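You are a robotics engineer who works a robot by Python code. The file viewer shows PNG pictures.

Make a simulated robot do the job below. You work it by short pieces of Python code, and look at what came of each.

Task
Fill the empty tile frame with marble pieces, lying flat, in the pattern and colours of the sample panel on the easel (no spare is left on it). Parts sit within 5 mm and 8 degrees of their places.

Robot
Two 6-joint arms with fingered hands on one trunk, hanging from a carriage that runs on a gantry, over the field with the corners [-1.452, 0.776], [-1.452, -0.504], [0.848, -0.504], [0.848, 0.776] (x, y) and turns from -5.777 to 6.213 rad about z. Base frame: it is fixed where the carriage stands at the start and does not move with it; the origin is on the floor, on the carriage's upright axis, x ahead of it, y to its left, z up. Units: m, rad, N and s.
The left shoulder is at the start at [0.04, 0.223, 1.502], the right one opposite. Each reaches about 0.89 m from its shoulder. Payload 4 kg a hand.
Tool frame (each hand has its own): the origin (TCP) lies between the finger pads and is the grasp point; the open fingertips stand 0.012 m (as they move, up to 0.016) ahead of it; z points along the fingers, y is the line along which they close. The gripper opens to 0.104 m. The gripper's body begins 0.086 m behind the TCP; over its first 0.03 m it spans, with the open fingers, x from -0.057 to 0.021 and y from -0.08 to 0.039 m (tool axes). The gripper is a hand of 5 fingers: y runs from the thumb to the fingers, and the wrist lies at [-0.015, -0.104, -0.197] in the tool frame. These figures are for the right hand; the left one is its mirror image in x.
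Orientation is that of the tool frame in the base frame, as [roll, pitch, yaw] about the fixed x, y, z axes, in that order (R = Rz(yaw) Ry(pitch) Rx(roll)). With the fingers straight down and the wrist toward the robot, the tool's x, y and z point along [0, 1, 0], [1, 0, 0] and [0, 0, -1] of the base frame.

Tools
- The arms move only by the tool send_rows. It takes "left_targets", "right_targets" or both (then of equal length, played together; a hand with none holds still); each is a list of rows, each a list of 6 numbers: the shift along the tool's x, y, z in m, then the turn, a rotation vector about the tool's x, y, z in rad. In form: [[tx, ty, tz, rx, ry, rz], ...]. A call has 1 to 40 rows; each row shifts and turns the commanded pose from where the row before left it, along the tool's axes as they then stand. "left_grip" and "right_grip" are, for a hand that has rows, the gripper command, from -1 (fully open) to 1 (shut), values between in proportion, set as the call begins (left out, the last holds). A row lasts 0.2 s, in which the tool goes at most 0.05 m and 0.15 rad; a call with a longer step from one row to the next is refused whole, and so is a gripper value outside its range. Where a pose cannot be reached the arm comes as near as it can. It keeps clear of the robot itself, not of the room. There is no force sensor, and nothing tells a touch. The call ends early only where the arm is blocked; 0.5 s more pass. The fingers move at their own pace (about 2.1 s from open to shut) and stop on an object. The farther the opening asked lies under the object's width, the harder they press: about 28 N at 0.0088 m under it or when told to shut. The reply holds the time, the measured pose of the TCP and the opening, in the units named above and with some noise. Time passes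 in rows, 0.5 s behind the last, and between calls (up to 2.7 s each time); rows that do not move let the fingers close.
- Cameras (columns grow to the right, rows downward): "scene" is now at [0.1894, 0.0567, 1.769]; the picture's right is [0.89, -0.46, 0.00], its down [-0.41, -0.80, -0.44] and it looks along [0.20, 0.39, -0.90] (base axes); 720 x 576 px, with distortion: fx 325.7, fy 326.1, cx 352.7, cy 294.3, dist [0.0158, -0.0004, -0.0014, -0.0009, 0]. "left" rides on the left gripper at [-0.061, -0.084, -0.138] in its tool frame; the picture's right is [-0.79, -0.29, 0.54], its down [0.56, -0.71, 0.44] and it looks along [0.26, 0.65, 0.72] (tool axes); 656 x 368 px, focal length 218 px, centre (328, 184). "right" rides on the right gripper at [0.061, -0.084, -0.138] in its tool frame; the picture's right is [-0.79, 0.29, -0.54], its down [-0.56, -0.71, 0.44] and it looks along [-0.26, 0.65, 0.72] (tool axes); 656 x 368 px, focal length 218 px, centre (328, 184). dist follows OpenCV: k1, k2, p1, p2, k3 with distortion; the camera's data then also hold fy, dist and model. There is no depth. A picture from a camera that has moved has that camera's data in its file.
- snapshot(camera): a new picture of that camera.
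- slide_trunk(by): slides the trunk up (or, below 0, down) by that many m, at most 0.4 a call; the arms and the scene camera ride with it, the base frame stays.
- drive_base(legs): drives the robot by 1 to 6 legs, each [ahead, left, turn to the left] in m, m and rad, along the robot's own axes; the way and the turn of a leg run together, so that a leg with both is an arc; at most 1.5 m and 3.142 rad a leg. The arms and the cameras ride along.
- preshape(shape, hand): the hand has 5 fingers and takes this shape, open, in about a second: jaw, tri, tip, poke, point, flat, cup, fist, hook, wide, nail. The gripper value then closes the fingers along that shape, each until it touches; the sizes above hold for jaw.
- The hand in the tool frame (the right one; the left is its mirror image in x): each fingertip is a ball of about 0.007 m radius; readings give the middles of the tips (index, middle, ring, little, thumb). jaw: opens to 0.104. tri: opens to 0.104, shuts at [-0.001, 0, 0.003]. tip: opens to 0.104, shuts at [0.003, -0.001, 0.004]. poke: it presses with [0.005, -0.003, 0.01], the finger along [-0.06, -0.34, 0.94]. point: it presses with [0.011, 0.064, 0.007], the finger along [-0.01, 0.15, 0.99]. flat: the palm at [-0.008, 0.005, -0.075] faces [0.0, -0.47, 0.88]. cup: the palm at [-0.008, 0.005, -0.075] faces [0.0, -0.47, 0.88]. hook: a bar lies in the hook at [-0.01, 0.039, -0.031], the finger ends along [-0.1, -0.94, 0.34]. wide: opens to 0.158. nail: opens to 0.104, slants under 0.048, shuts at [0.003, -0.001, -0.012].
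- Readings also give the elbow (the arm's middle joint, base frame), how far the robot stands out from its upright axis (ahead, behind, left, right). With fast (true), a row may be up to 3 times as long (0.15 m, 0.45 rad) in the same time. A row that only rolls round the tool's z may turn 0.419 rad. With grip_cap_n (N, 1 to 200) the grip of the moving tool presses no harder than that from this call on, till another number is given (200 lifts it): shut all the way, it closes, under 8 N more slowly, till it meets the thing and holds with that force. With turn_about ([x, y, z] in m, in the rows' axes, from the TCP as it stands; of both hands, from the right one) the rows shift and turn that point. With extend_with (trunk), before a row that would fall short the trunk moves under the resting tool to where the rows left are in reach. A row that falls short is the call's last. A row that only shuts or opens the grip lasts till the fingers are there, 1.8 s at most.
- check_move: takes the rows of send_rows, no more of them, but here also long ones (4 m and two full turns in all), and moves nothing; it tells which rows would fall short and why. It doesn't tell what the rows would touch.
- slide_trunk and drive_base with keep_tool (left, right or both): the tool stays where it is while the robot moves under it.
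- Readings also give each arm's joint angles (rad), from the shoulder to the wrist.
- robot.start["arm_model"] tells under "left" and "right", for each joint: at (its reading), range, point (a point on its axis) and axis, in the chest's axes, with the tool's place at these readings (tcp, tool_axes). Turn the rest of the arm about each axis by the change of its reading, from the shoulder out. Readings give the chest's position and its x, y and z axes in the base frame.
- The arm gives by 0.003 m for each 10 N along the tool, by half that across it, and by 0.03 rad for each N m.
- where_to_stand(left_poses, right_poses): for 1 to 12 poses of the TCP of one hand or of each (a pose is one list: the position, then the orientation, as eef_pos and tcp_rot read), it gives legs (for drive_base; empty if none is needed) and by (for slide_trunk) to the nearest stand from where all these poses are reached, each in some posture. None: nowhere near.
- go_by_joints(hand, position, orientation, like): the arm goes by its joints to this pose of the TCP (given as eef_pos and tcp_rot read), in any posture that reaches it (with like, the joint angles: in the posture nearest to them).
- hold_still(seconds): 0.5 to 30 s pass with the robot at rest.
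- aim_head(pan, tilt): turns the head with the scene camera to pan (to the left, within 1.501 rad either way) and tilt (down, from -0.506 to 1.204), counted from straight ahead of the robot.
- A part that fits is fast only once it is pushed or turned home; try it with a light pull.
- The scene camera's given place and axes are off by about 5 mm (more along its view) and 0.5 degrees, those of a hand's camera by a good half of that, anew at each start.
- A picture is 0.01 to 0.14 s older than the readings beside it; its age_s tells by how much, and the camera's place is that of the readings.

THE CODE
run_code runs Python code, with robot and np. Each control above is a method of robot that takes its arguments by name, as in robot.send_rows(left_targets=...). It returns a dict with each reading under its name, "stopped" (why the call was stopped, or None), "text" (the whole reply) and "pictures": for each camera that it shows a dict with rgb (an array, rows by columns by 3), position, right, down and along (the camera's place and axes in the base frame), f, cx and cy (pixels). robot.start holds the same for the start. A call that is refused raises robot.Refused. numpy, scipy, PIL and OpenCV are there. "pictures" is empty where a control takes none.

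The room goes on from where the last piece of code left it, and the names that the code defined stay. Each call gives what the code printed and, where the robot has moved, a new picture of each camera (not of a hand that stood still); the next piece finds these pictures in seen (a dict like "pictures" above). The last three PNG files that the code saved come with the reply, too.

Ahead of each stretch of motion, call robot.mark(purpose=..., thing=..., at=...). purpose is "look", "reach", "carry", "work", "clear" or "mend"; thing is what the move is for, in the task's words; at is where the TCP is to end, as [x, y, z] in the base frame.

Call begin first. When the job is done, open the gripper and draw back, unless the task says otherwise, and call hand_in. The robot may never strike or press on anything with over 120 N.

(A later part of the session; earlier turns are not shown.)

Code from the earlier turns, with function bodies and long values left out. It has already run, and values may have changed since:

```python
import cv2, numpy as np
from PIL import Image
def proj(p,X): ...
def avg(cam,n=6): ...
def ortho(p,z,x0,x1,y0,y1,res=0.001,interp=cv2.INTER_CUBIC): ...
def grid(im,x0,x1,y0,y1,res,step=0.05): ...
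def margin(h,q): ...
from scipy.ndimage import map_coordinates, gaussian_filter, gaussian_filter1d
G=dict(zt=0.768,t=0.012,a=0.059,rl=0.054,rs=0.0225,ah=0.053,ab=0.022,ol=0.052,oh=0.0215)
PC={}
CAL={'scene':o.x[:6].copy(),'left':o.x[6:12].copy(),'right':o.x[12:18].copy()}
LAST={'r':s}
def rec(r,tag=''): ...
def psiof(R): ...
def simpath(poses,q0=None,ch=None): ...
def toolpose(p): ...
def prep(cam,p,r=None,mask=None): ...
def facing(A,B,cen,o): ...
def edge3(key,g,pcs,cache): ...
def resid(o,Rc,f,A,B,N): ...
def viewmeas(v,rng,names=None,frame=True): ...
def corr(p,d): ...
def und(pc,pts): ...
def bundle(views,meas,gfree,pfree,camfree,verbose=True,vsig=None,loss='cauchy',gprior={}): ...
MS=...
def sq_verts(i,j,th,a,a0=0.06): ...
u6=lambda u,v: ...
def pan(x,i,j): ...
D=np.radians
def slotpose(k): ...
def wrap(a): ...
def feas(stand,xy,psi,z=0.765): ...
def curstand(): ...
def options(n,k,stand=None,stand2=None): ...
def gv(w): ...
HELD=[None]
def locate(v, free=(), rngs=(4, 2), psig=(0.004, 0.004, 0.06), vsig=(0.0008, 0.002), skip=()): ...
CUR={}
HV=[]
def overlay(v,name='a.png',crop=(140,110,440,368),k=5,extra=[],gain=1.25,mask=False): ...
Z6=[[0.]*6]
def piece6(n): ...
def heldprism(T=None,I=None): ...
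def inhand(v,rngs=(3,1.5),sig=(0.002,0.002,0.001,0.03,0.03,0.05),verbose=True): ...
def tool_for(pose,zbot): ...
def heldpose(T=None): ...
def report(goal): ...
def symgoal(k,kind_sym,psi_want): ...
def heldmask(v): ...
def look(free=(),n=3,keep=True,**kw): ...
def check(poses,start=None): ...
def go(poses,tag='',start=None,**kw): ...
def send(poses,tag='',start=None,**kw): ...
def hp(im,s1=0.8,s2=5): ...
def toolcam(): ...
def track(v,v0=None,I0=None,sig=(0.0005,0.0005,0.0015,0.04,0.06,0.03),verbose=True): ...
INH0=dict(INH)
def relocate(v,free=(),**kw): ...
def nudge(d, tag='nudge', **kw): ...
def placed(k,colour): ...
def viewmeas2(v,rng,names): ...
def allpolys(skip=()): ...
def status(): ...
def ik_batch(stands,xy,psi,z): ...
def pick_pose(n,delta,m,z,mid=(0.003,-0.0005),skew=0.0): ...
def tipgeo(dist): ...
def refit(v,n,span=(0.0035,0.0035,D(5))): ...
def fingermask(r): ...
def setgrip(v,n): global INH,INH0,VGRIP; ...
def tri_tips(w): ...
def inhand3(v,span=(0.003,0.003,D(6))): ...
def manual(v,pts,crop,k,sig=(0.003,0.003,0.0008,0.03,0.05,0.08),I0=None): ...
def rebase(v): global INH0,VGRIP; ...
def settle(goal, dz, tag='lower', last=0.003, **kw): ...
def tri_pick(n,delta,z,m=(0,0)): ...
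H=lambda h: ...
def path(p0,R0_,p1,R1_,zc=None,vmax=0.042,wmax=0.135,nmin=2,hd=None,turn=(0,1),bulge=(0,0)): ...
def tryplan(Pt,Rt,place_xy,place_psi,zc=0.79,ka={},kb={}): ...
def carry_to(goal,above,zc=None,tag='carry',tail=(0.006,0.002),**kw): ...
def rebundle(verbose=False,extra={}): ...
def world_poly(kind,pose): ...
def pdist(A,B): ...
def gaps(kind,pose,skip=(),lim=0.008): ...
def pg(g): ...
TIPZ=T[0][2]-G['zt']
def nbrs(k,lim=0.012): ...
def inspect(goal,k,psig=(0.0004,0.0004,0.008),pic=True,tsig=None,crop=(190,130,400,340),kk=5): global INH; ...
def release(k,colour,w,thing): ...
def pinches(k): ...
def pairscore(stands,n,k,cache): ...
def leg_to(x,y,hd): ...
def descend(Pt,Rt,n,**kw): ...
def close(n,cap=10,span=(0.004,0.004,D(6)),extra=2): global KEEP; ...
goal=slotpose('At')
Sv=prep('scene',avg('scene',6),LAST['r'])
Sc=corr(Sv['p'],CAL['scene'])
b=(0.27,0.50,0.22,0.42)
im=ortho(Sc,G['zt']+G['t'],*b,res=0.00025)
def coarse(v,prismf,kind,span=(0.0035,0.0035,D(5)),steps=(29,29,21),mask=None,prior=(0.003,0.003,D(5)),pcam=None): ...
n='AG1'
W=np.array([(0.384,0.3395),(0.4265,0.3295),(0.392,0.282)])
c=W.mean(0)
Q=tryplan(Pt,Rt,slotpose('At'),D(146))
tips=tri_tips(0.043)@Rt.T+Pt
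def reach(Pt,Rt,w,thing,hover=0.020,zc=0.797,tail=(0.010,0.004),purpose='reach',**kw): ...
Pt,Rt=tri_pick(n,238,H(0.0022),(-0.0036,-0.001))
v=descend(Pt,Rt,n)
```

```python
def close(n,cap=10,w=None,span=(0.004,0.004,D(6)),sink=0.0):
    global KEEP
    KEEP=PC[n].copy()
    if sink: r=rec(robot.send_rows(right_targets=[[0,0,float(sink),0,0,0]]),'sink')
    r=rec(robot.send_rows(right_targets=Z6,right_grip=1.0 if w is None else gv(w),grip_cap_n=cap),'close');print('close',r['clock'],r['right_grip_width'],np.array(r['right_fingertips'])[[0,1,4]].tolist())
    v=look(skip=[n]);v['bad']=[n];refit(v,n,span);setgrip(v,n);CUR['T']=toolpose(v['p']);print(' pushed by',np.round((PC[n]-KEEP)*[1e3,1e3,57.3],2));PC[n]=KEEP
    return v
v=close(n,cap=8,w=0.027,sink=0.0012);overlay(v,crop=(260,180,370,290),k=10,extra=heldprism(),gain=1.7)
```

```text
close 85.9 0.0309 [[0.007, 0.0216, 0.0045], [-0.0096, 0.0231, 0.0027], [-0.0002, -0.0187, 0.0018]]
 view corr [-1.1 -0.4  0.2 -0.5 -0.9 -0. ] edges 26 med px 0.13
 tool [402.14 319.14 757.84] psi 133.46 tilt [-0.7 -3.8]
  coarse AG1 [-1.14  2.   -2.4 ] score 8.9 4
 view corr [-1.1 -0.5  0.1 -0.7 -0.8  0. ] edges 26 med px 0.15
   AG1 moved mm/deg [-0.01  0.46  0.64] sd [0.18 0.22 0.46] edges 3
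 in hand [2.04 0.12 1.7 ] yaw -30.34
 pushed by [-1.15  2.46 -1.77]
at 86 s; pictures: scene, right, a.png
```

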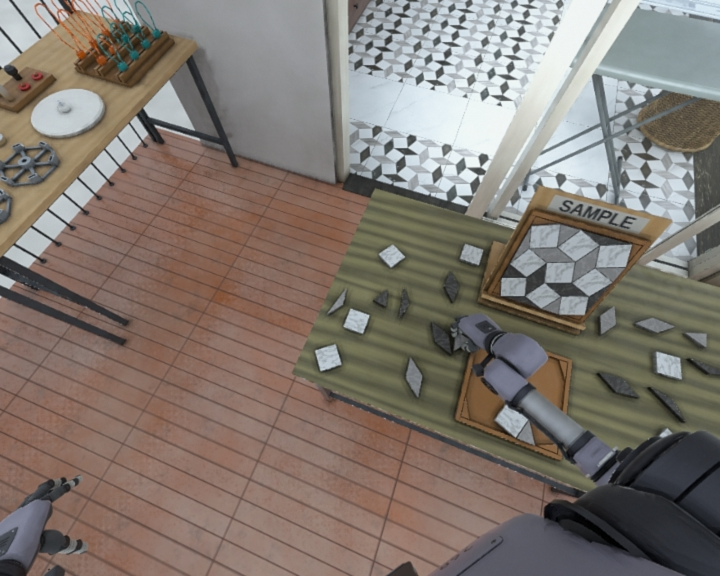

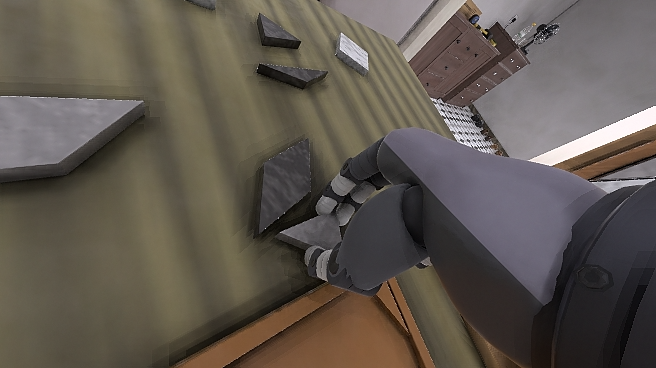

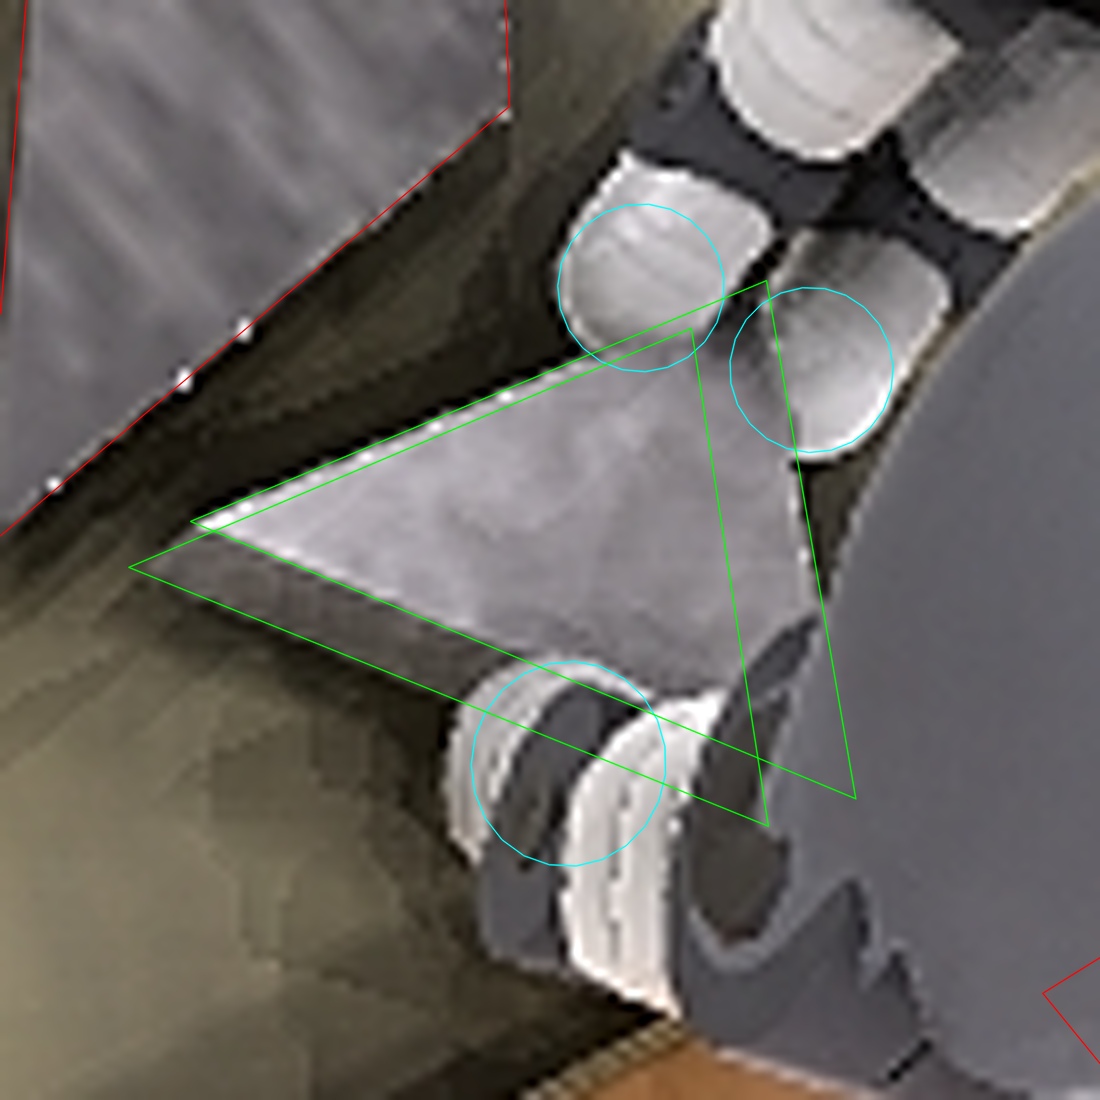

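```python
robot.mark(purpose='carry',thing='grey pointed triangle marble piece',at=[*map(float,goal[:2]),0.77])
TS3=(0.001,0.0015,0.001,0.04,0.05,0.03)
P,R=CUR['T']
r=go([(P+[0,0,0.004],R),(P+[0,0,0.010],R)],'lift');print(np.array(r['right_fingertips'])[[0,1,4]].tolist())
v=look();INH=track(v,sig=TS3)
r=rec(robot.hold_still(seconds=1.0),'hold');print(r['right_grip_width'],np.array(r['right_fingertips'])[[0,1,4]].tolist())
v=look();INH=track(v,sig=TS3);overlay(v,crop=(260,180,370,290),k=10,extra=heldprism(),gain=1.7)
```

```text
lift rows 2 t 86.8 aim [402.19 319.11 767.92] psi 133.45 w 0.0309 
[[0.0076, 0.023, 0.0032], [-0.0096, 0.0231, 0.0027], [-0.0002, -0.0187, 0.0018]]
 view corr [ 0.5  1.1  0.4 -1.5  1.3 -1.8] edges 28 med px 0.16
 tool [401.79 319.93 767.59] psi 133.43 tilt [ 0.7 -3. ]
 slip [-0.05 -0.04  0.03  0.34  0.11 -0.1 ] sd [0.22 0.32 0.55 0.81 0.85 0.27] rms 0.20 n 856 px shift [0.02 0.09]
0.0309 [[0.0076, 0.023, 0.0032], [-0.0096, 0.0231, 0.0027], [-0.0002, -0.0187, 0.0018]]
 view corr [ 0.5  1.   0.4 -1.5  1.3 -1.6] edges 29 med px 0.19
 tool [401.64 319.77 767.42] psi 133.40 tilt [ 0.  -3.3]
 slip [ 0.02 -0.12 -0.08  0.25  0.21 -0.18] sd [0.23 0.34 0.58 0.86 0.91 0.28] rms 0.20 n 856 px shift [-0.02  0.09]
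at 88 s; pictures: scene, right, a.png
```

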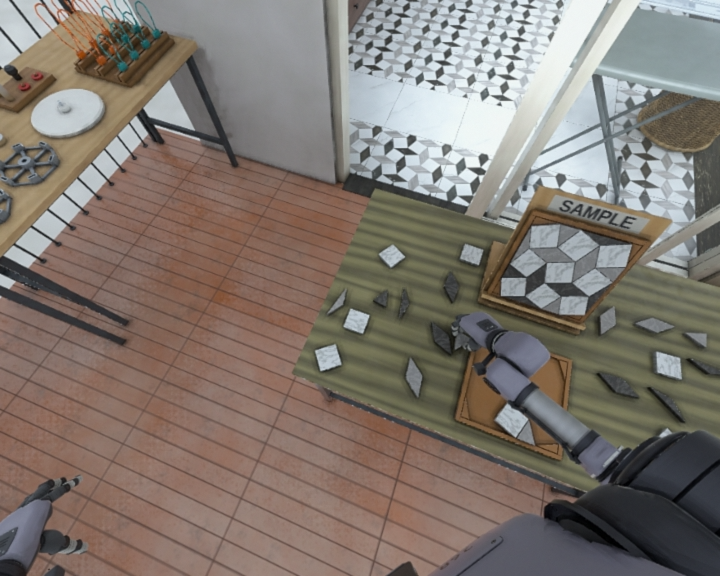

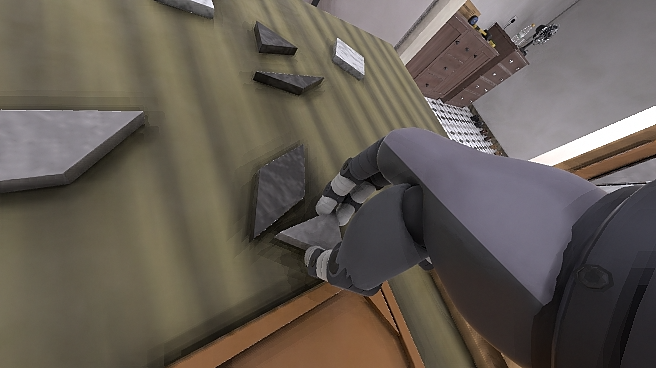

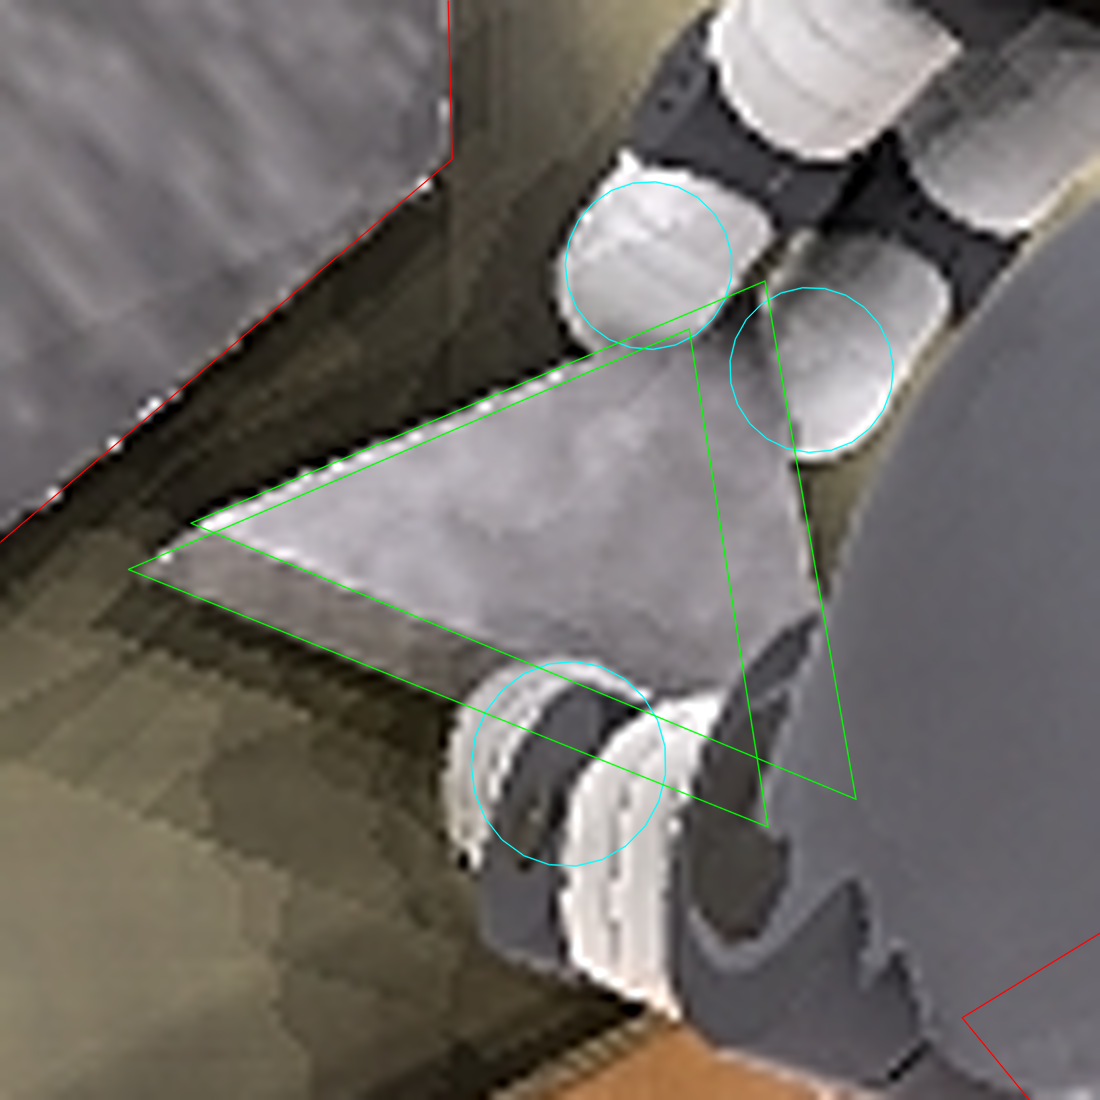

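```python
INH=dict(INH0)
r=carry_to(goal+[0,-0.001,0],0.0115,zc=0.787)
v,e=inspect(goal,'At',tsig=TS3,crop=(240,160,390,310),kk=7)
```

```text
sim margin 0.22 q5 [-0.59 -0.1 ] max step 0.17
carry rows 8 t 89.9 aim [524.51 342.24 776.71] psi 149.66 w 0.0309 
 view corr [-1.3  0.9  0.  -0.2  0.6 -0.6] edges 38 med px 0.12
 tool [523.57 341.62 775.62] psi 149.63 tilt [-0.9 -2.2]
 slip [-0.2  -0.24 -0.16 -0.14  0.43 -0.75] sd [0.33 0.48 0.8  1.37 1.54 0.57] rms 0.45 n 856 px shift [0.21 0.38]
 held piece off goal mm/deg [-0.64 -1.56  0.72] above floor 10.6 tilt deg [0.42 0.21]
 gaps {'rim': 2.3, 'fill': 2.9} tips over rim 5.8
at 90 s; pictures: scene, right, a.png
```

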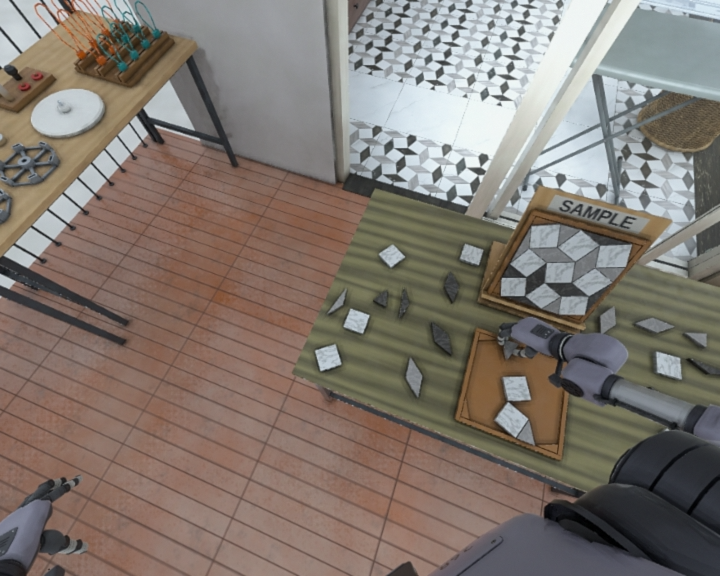

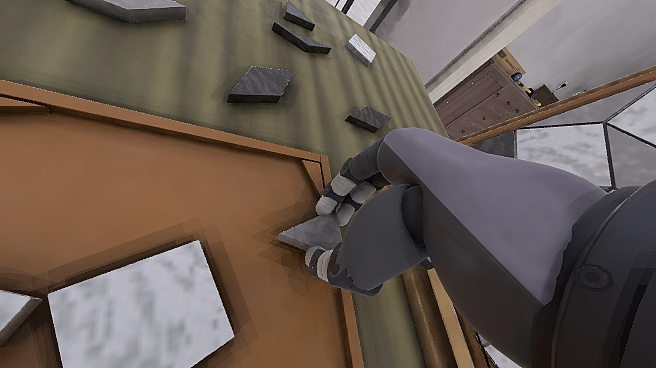

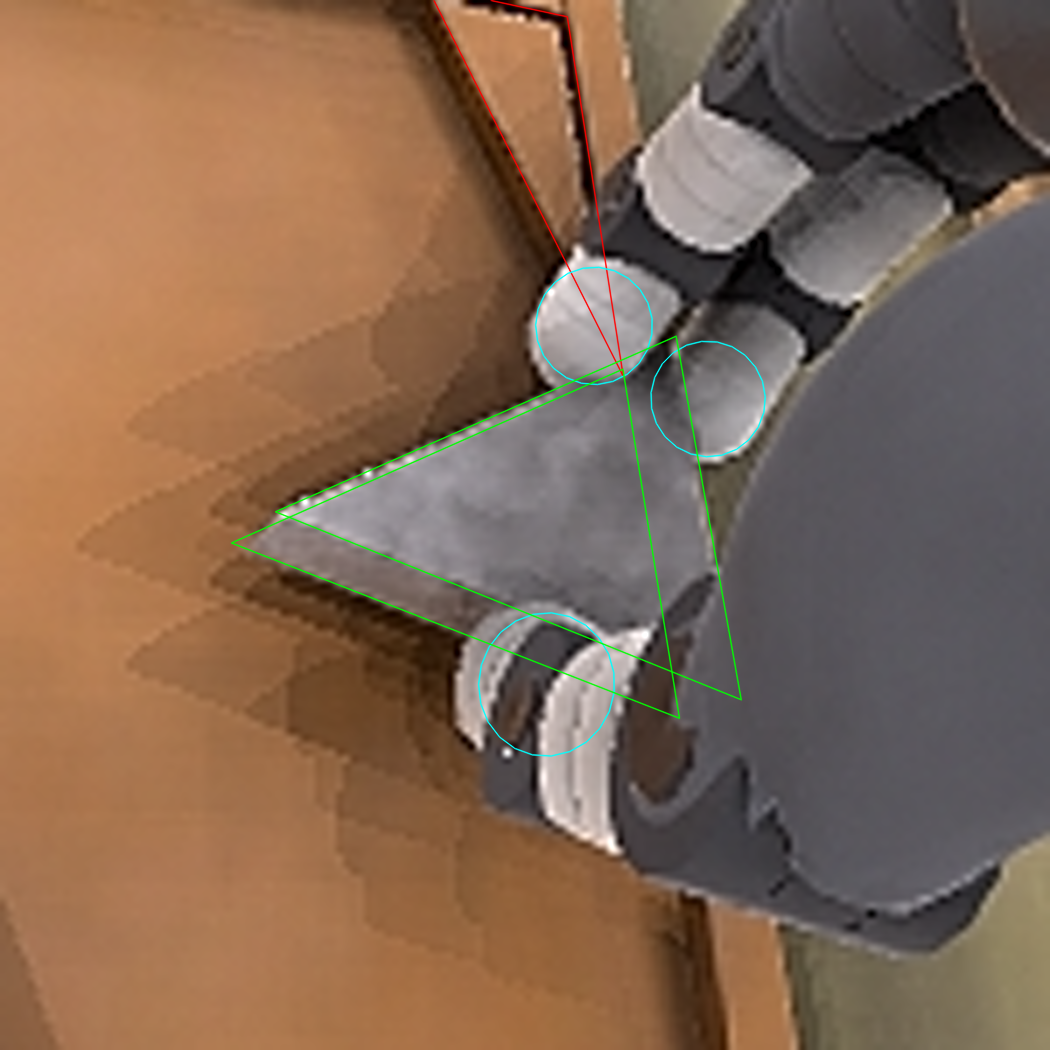

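```python
TS4=(0.0004,0.0006,0.0005,0.02,0.02,0.012)
rebase(v)
r=settle(goal+[0,0.0001,0],G['Fz']+TIPZ-0.0003-CUR['T'][0][2])
v,e=inspect(goal,'At',tsig=TS4,pic=False)
def good(e,want,tol=0.0008,atol=D(1.2),ming=0.0002):
    g=gaps(HELD[0][0],heldpose()[0]);return np.hypot(*(e[:2]-want))<tol and abs(e[2])<atol and min(list(g.values())+[1])>ming
if good(e,[0,0.0003]): v=release('At','G',0.043,'grey pointed triangle marble piece')
overlay(v,crop=(240,160,390,310),k=7,gain=1.5,extra=heldprism() if HELD[0] else [])
```

```text
lower rows 2 t 90.7 aim [524.23 343.27 769.49] psi 148.91 w 0.0309 
 view corr [-1.2 -1.2  1.8 -0.7 -0.3 -0.2] edges 37 med px 0.13
 tool [523.98 343.72 769.72] psi 149.13 tilt [-0.6 -2.7]
 slip [ 0.02 -0.08 -0.1   0.09  0.13 -0.11] sd [0.13 0.18 0.31 0.36 0.35 0.13] rms 0.10 n 937 px shift [0.01 0.03]
 held piece off goal mm/deg [-0.2   0.48  0.34] above floor 4.8 tilt deg [0.39 0.39]
 gaps {'rim': 0.4, 'fill': 1.5} tips over rim -0.1
open 92.2 0.0444 [[0.0079, 0.0295, 0.0043], [-0.0102, 0.0288, 0.0042], [0.0005, -0.0298, 0.0018]]
 view corr [-1.2 -1.   1.8 -0.9 -0.4 -0.3] edges 37 med px 0.13
 tool [523.54 343.73 769.98] psi 149.15 tilt [-1.5 -2. ]
  coarse AG_At [ 0.71 -1.61 -0.8 ] score 10.9 4
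 view corr [-0.9 -0.8  1.7 -0.5 -1.4  0.1] edges 35 med px 0.17
   AG_At moved mm/deg [-0.16 -0.11  0.29] sd [0.2  0.18 0.41] edges 2
   SW_C [-0.34  0.27  0.05]
   AG_Ab [ 0.83 -1.01 -0.02]
   SW_BM [ 0.28 -1.19 -0.44]
   AG_At [ 0.36 -1.23 -0.17]
 gaps {'rim': 2.1, 'fill': 3.0}
at 92 s; pictures: scene, right, a.png
```

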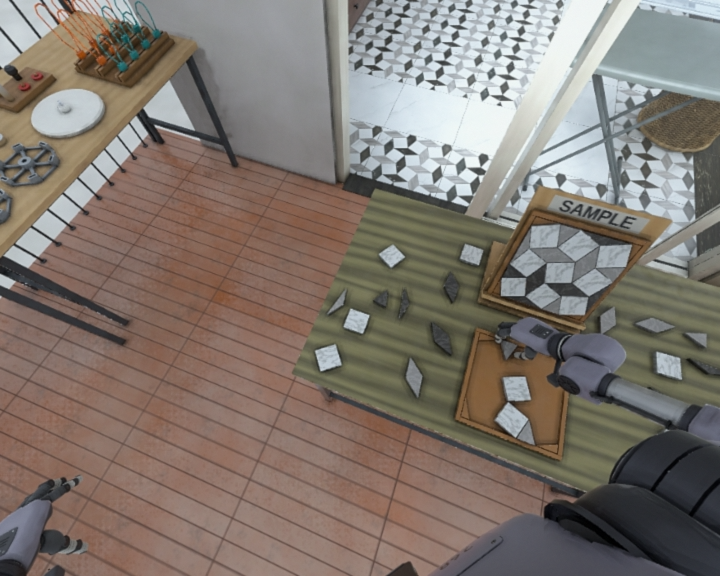

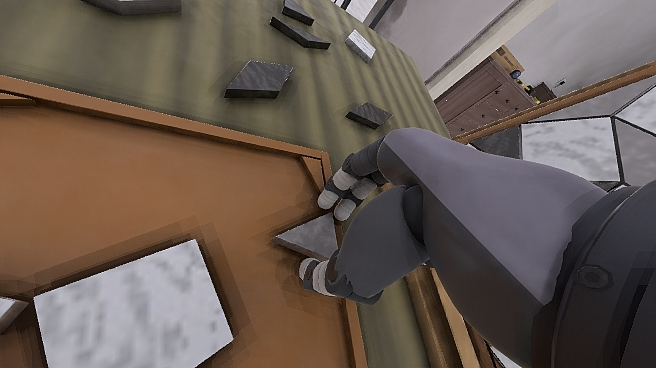

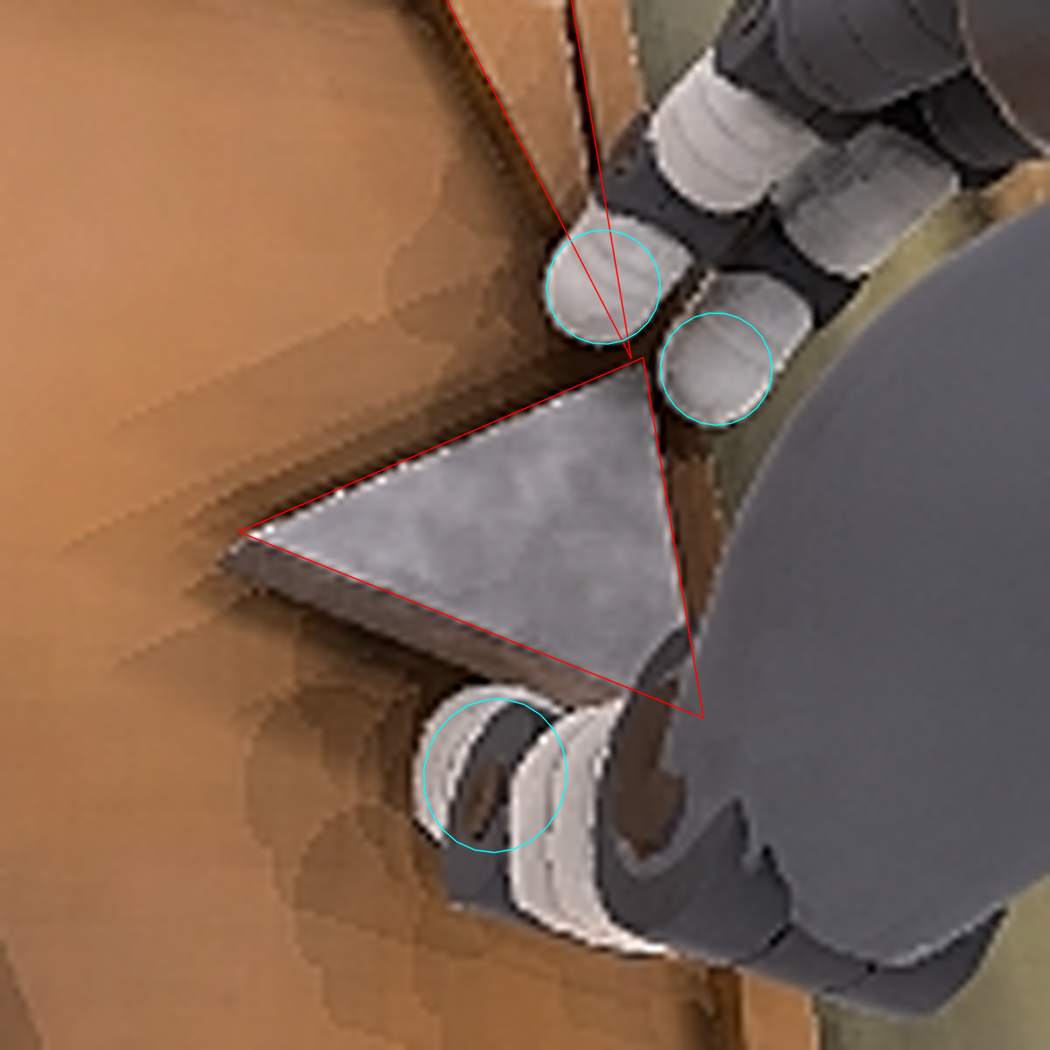

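```python
n='AD1';print(np.degrees(PC[n][2]))
Pt,Rt=tri_pick(n,122,H(0.002),(-0.0036,0.001))
Q=tryplan(Pt,Rt,slotpose('Al'),D(122))
r=reach(Pt,Rt,0.043,'dark pointed triangle marble piece')
v=look(skip=[n]);refit(v,n,(0.003,0.003,D(5)));CUR['T']=toolpose(v['p']);overlay(v,crop=(230,160,390,320),k=7,gain=2.0)
```

```text
81.9900100230378
 rows 14 15 margin 0.19 0.21 err 0.0000 q5 [-1.35 -0.08] step 0.39 pick q [ 0.3   0.23  0.    1.16  0.85 -1.28 -1.34]
 sim margin 0.18 q5 [-1.36 -0.07] max step 0.39
reach rows 14 t 95.4 aim [157.51 357.1  777.93] psi -156.01 w 0.0435 
 view corr [-1.4 -0.  -0.8 -0.4 -1.1  1.1] edges 23 med px 0.15
 tool [157.23 355.7  779.54] psi -155.92 tilt [-0.1  2. ]
  coarse AD1 [ 0.   -0.86  0.  ] score 7.4 4
 view corr [-1.1 -0.  -0.5 -0.1 -1.8  0.3] edges 23 med px 0.13
   AD1 moved mm/deg [-0.21  0.21  0.21] sd [0.27 0.27 0.69] edges 3
at 95 s; pictures: scene, right, a.png
```

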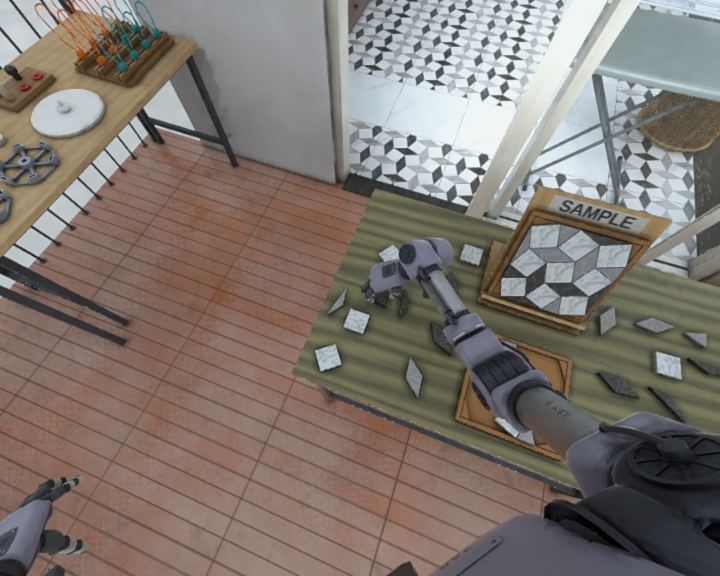

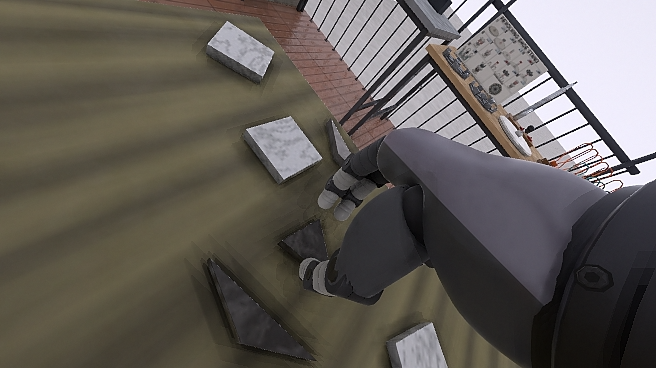

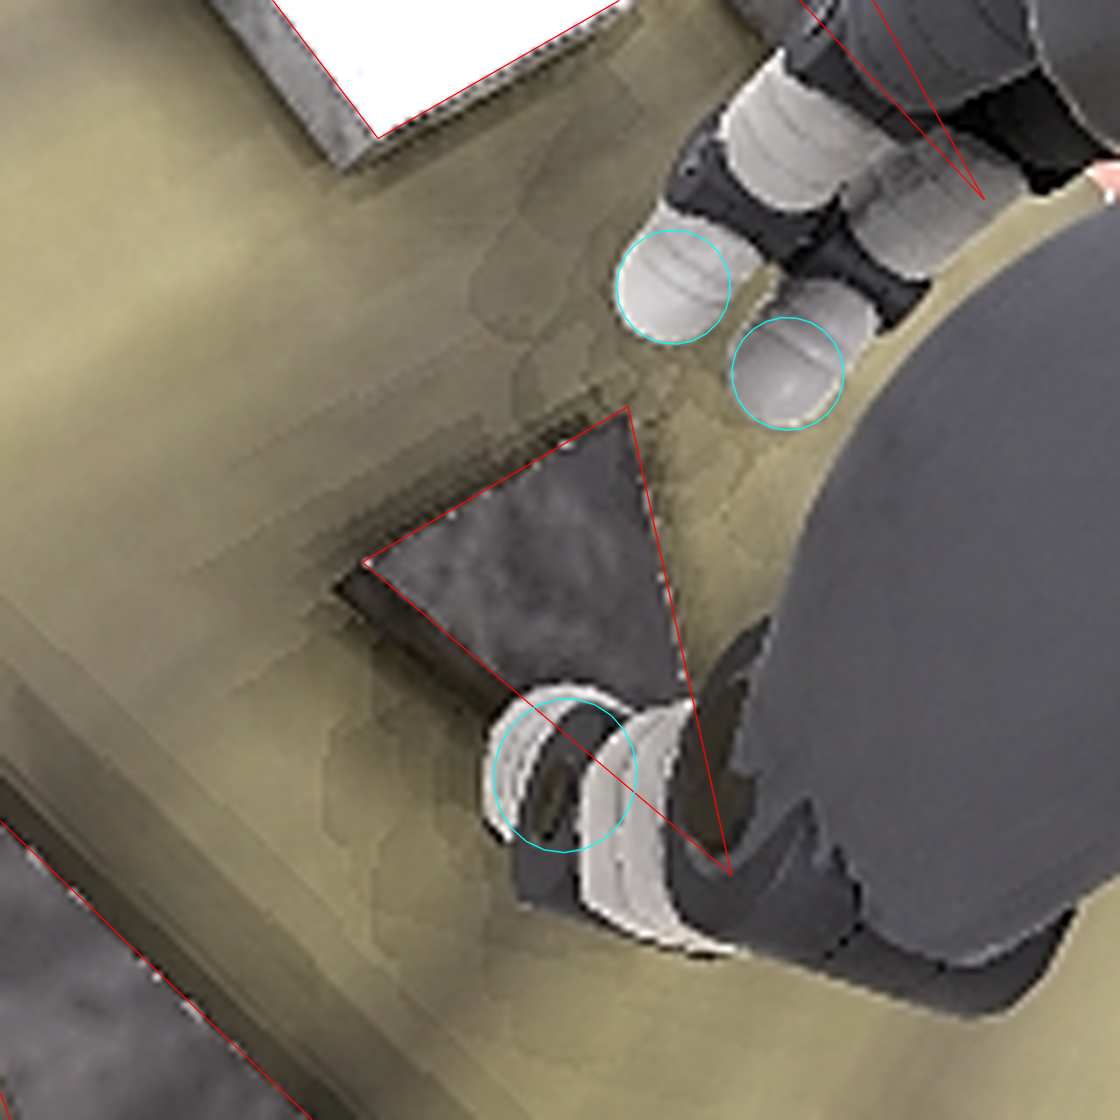

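```python
def grab(n,Pt,Rt,hmax,cap=8,w=None,**kw):
    v=descend(Pt,Rt,n,**kw);h=CUR['T'][0][2]-H(0)
    if np.linalg.norm(CUR['T'][0]-Pt)>0.0028: print('NOT CLOSED');return v
    return close(n,cap=cap,w=w,sink=(CUR['T'][0][2]-Pt[2]) if h>hmax else 0.0)
def liftcheck(goal,thing,sig=TS3,dz=0.010):
    global INH
    robot.mark(purpose='carry',thing=thing,at=[*map(float,goal[:2]),0.77])
    P,R=CUR['T'];r=go([(P+[0,0,0.004],R),(P+[0,0,dz],R)],'lift');print(np.array(r['right_fingertips'])[[0,1,4]].tolist())
    v=look();INH=track(v,sig=sig);return v
Pt,Rt=tri_pick(n,122,H(0.0018),(-0.0029,-0.0001))
v=grab(n,Pt,Rt,0.0028,w=0.028)
if HELD[0]:
    overlay(v,'b.png',crop=(260,180,370,290),k=9,extra=heldprism(),gain=2.0)
    goal=slotpose('Al');v=liftcheck(goal,'dark pointed triangle marble piece')
overlay(v,crop=(260,180,370,290),k=9,extra=heldprism() if HELD[0] else [],gain=2.0)
```

```text
down rows 3 t 96.3 aim [158.5  356.99 757.73] psi -155.80 w 0.0435 
 view corr [ 0.   0.3  0.4 -0.9  1.2  0.3] edges 23 med px 0.14
   AD1 moved mm/deg [ 0.01 -0.04 -0.  ] sd [0.19 0.26 0.28] edges 2
 tool [159.22 356.91 756.56] psi -156.03 tilt [-0.7  2.8]
 off aim [ 0.72 -0.08 -1.17] tips over table 0.6
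close 97.6 0.0305 [[0.0068, 0.0211, 0.0037], [-0.0105, 0.0213, 0.0046], [-0.0002, -0.0219, 0.0024]]
 view corr [ 0.   0.4  0.2 -0.9  0.9  0.1] edges 22 med px 0.18
 tool [159.58 356.93 756.1 ] psi -156.01 tilt [0.4 2.9]
  coarse AD1 [ 1.71  1.43 -0.6 ] score 5.2 3
 view corr [-0.1  0.2  0.3 -1.   1.1  0.1] edges 22 med px 0.14
   AD1 moved mm/deg [-0.04 -0.01 -0.05] sd [0.41 0.98 1.08] edges 1
 in hand [-3.93 -3.11 -0.17] yaw -147.56
 pushed by [ 1.68  1.42 -0.65]
lift rows 2 t 98.7 aim [159.47 356.83 766.05] psi -156.01 w 0.0297 
[[0.0075, 0.0213, 0.0046], [-0.0097, 0.0213, 0.0028], [0.0002, -0.0224, 0.0031]]
 view corr [-1.  -0.6  0.2  0.5 -0.5  0.3] edges 22 med px 0.16
 tool [160.67 356.07 764.84] psi -155.99 tilt [0.5 2.4]
 slip [-0.11 -0.88  0.03 -0.75 -0.35 -0.19] sd [0.32 0.41 0.7  0.94 1.08 0.55] rms 0.28 n 651 px shift [-0.29  1.1 ]
at 99 s; pictures: scene, right, b.png, a.png
```

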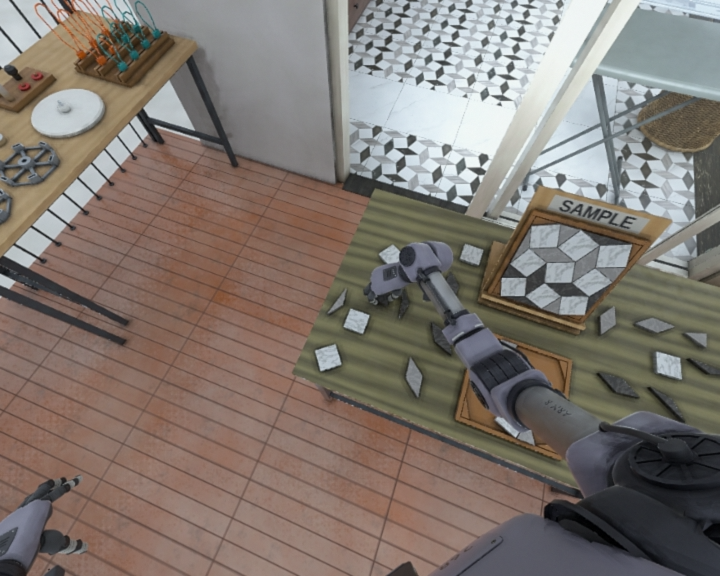

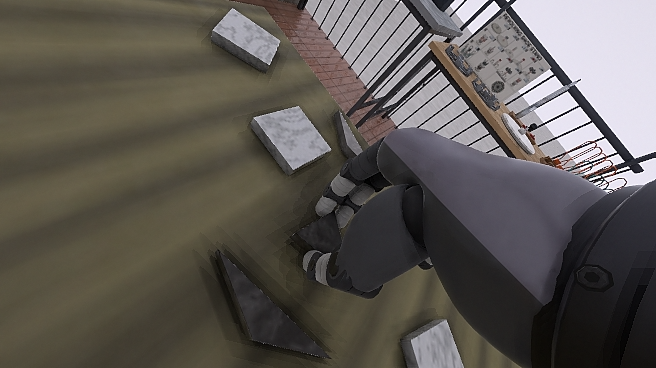

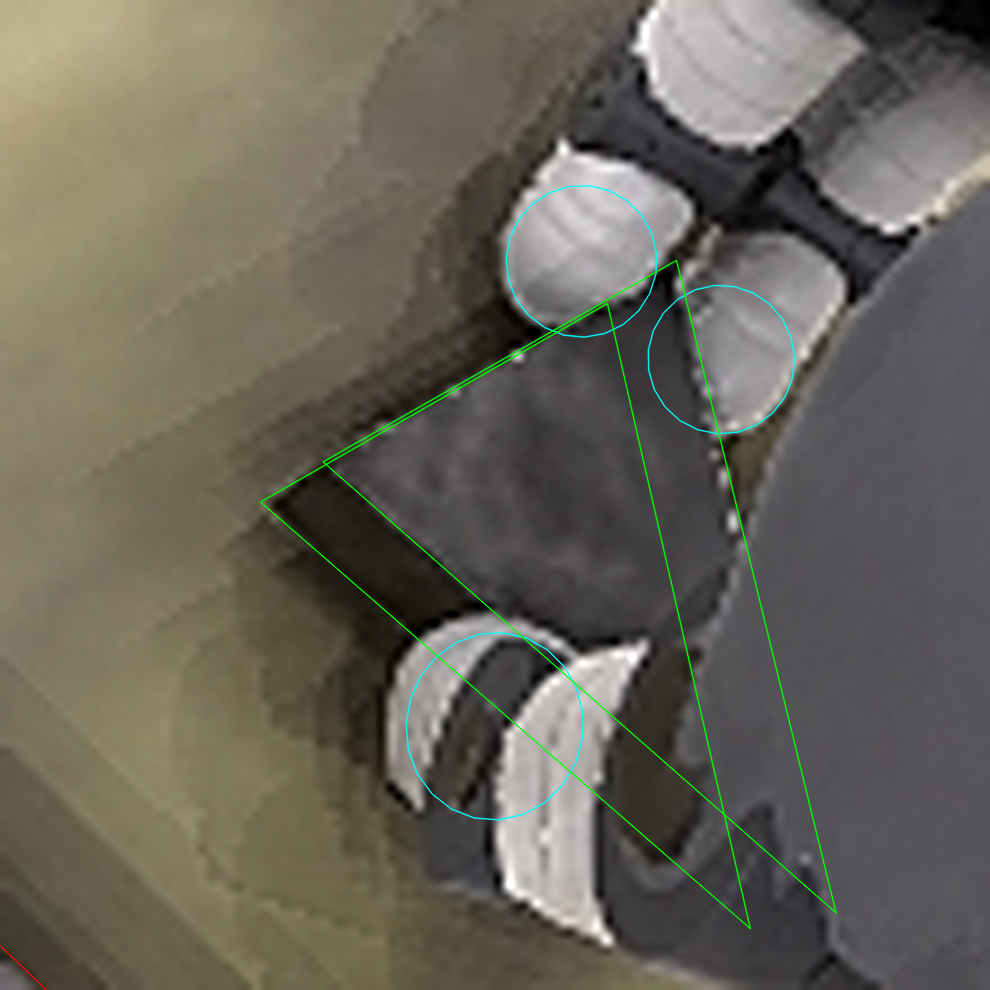

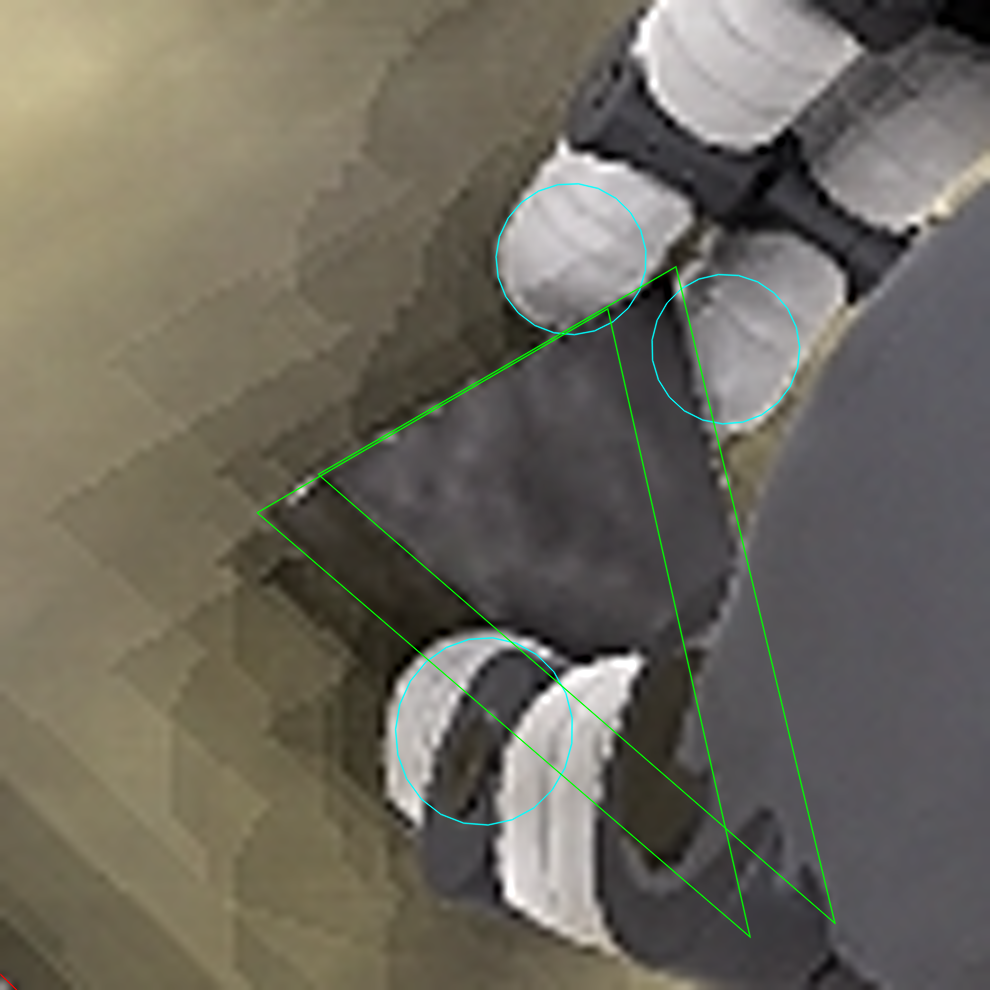

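```python
import inspect as _insp
v=look();INH=track(v,sig=TS3);print(INH['p']*1000, heldpose());overlay(v,crop=(190,130,400,340),k=5,extra=heldprism(),gain=1.8)
```

```text
view corr [-1.  -0.6  0.2  0.5 -0.5  0.3] edges 22 med px 0.17
 tool [160.67 356.05 764.84] psi -155.99 tilt [0.5 2.4]
 slip [-0.07 -0.86 -0.02 -0.69 -0.28 -0.26] sd [0.31 0.4  0.68 0.91 1.03 0.52] rms 0.28 n 651 px shift [-0.3   1.04]
[-3.9987 -3.9738 -0.1881] (array([0.1627, 0.3613, 1.4284]), np.float64(0.7530641320981885), array([0.0128, 0.0011]))
at 99 s; pictures: a.png
```

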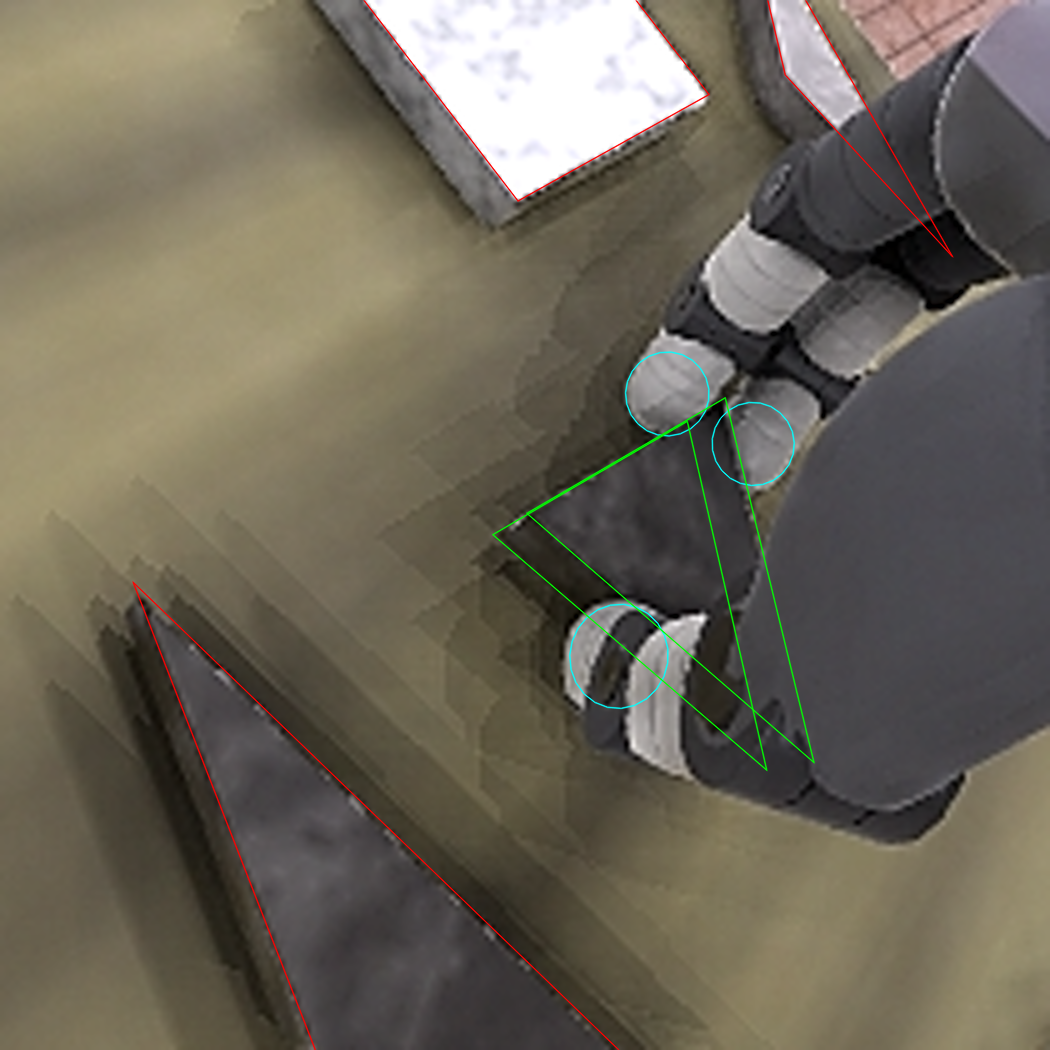

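```python
print(goal, slotpose('Al'))
r=carry_to(goal+[0.001,0,0],0.0115)
v,e=inspect(goal,'Al',tsig=TS3)
```

```text
[0.4633 0.2031 0.0001] [0.4633 0.2031 0.0001]
 sim margin 0.23 q5 [-1.33 -0.48] max step 0.27
carry rows 16 t 102.4 aim [458.82 204.29 774.79] psi 122.18 w 0.0291 
 view corr [-0.  -0.4  1.7  1.2  2.3 -2. ] edges 39 med px 0.17
 tool [457.29 206.79 776.03] psi 122.23 tilt [ 7.7 -7.9]
 slip [-0.05 -0.95  0.11 -0.81  0.57 -1.13] sd [0.33 0.42 0.72 1.03 1.14 0.66] rms 0.29 n 639 px shift [-0.44  1.26]
 held piece off goal mm/deg [-0.49  2.42  0.92] above floor 12.6 tilt deg [0.66 0.09]
 gaps {'rim': 0.1, 'fill': 3.9} tips over rim 6.2
at 102 s; pictures: scene, right, a.png
```

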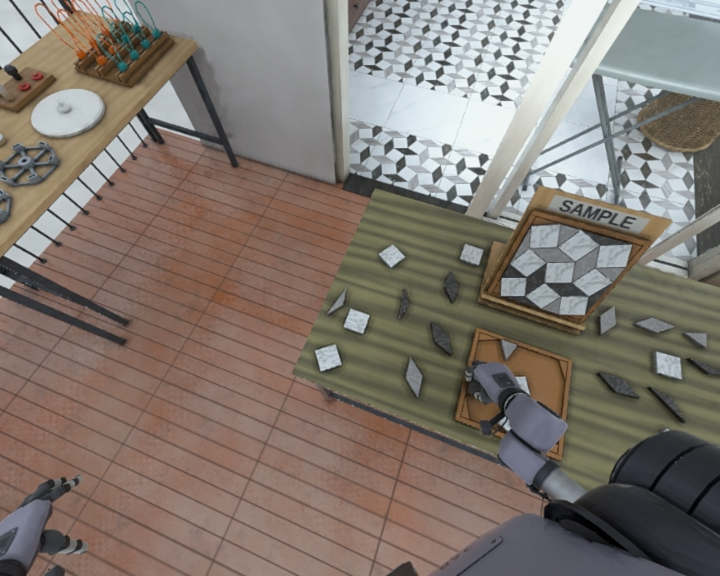

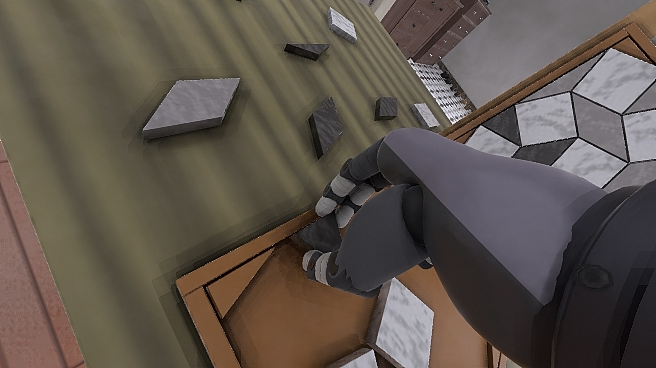

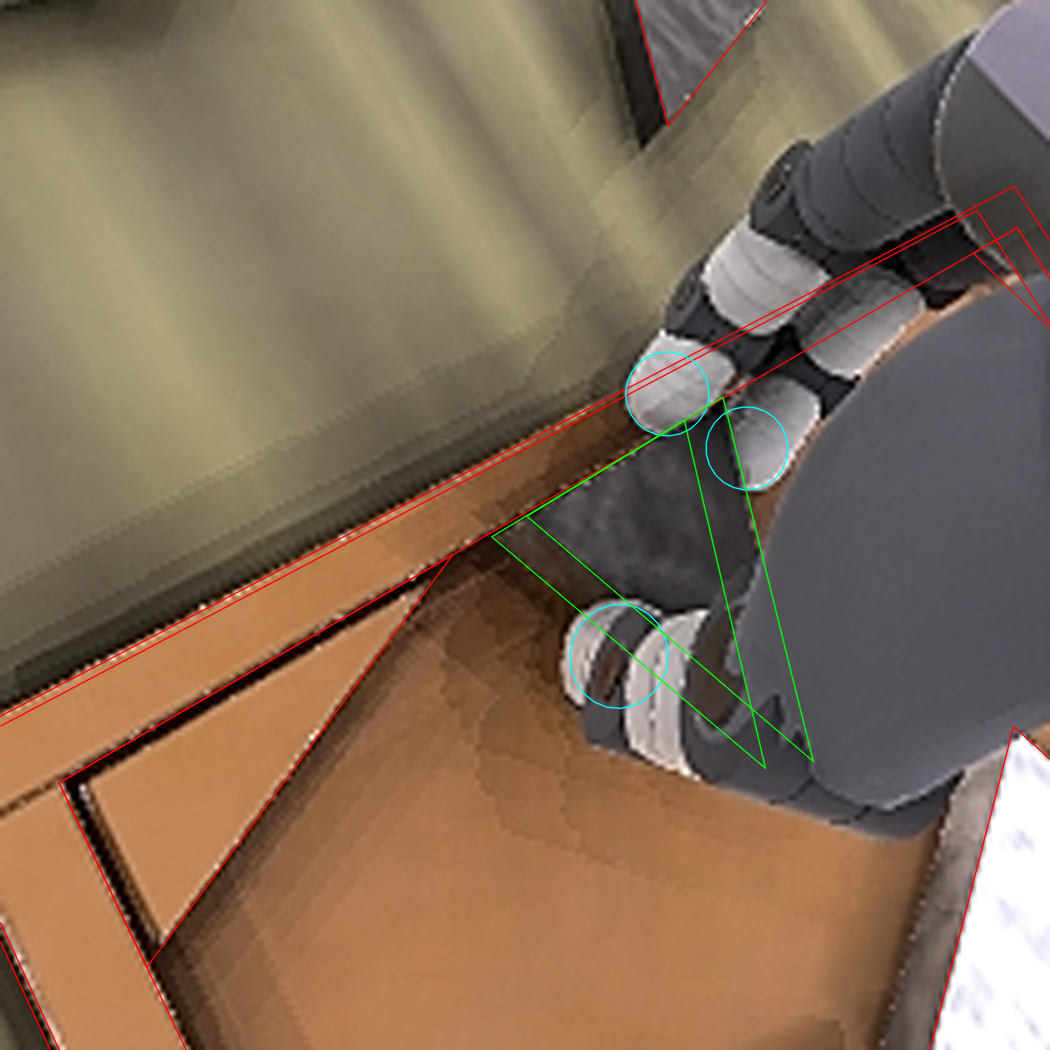

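```python
want=np.array([0.0002,0.0010,0])
r=settle(goal+want,G['Fz']+TIPZ-CUR['T'][0][2]+0.0003)
v,e=inspect(goal,'Al',tsig=TS3)
```

```text
lower rows 2 t 103.3 aim [458.   205.46 770.09] psi 121.31 w 0.0285 
 view corr [-1.1 -0.1  0.6 -0.7  2.2 -0.9] edges 41 med px 0.19
 tool [458.33 204.5  769.9 ] psi 121.20 tilt [ 7.3 -8.2]
 slip [-0.18 -0.56  0.3   0.6   1.31 -1.  ] sd [0.34 0.44 0.75 1.05 1.15 0.71] rms 0.31 n 644 px shift [-0.23  0.92]
 held piece off goal mm/deg [ 0.42  0.43 -0.25] above floor 6.3 tilt deg [0.56 1.68]
 gaps {'rim': 1.3, 'fill': 2.5} tips over rim 0.1
at 103 s; pictures: scene, right, a.png
```

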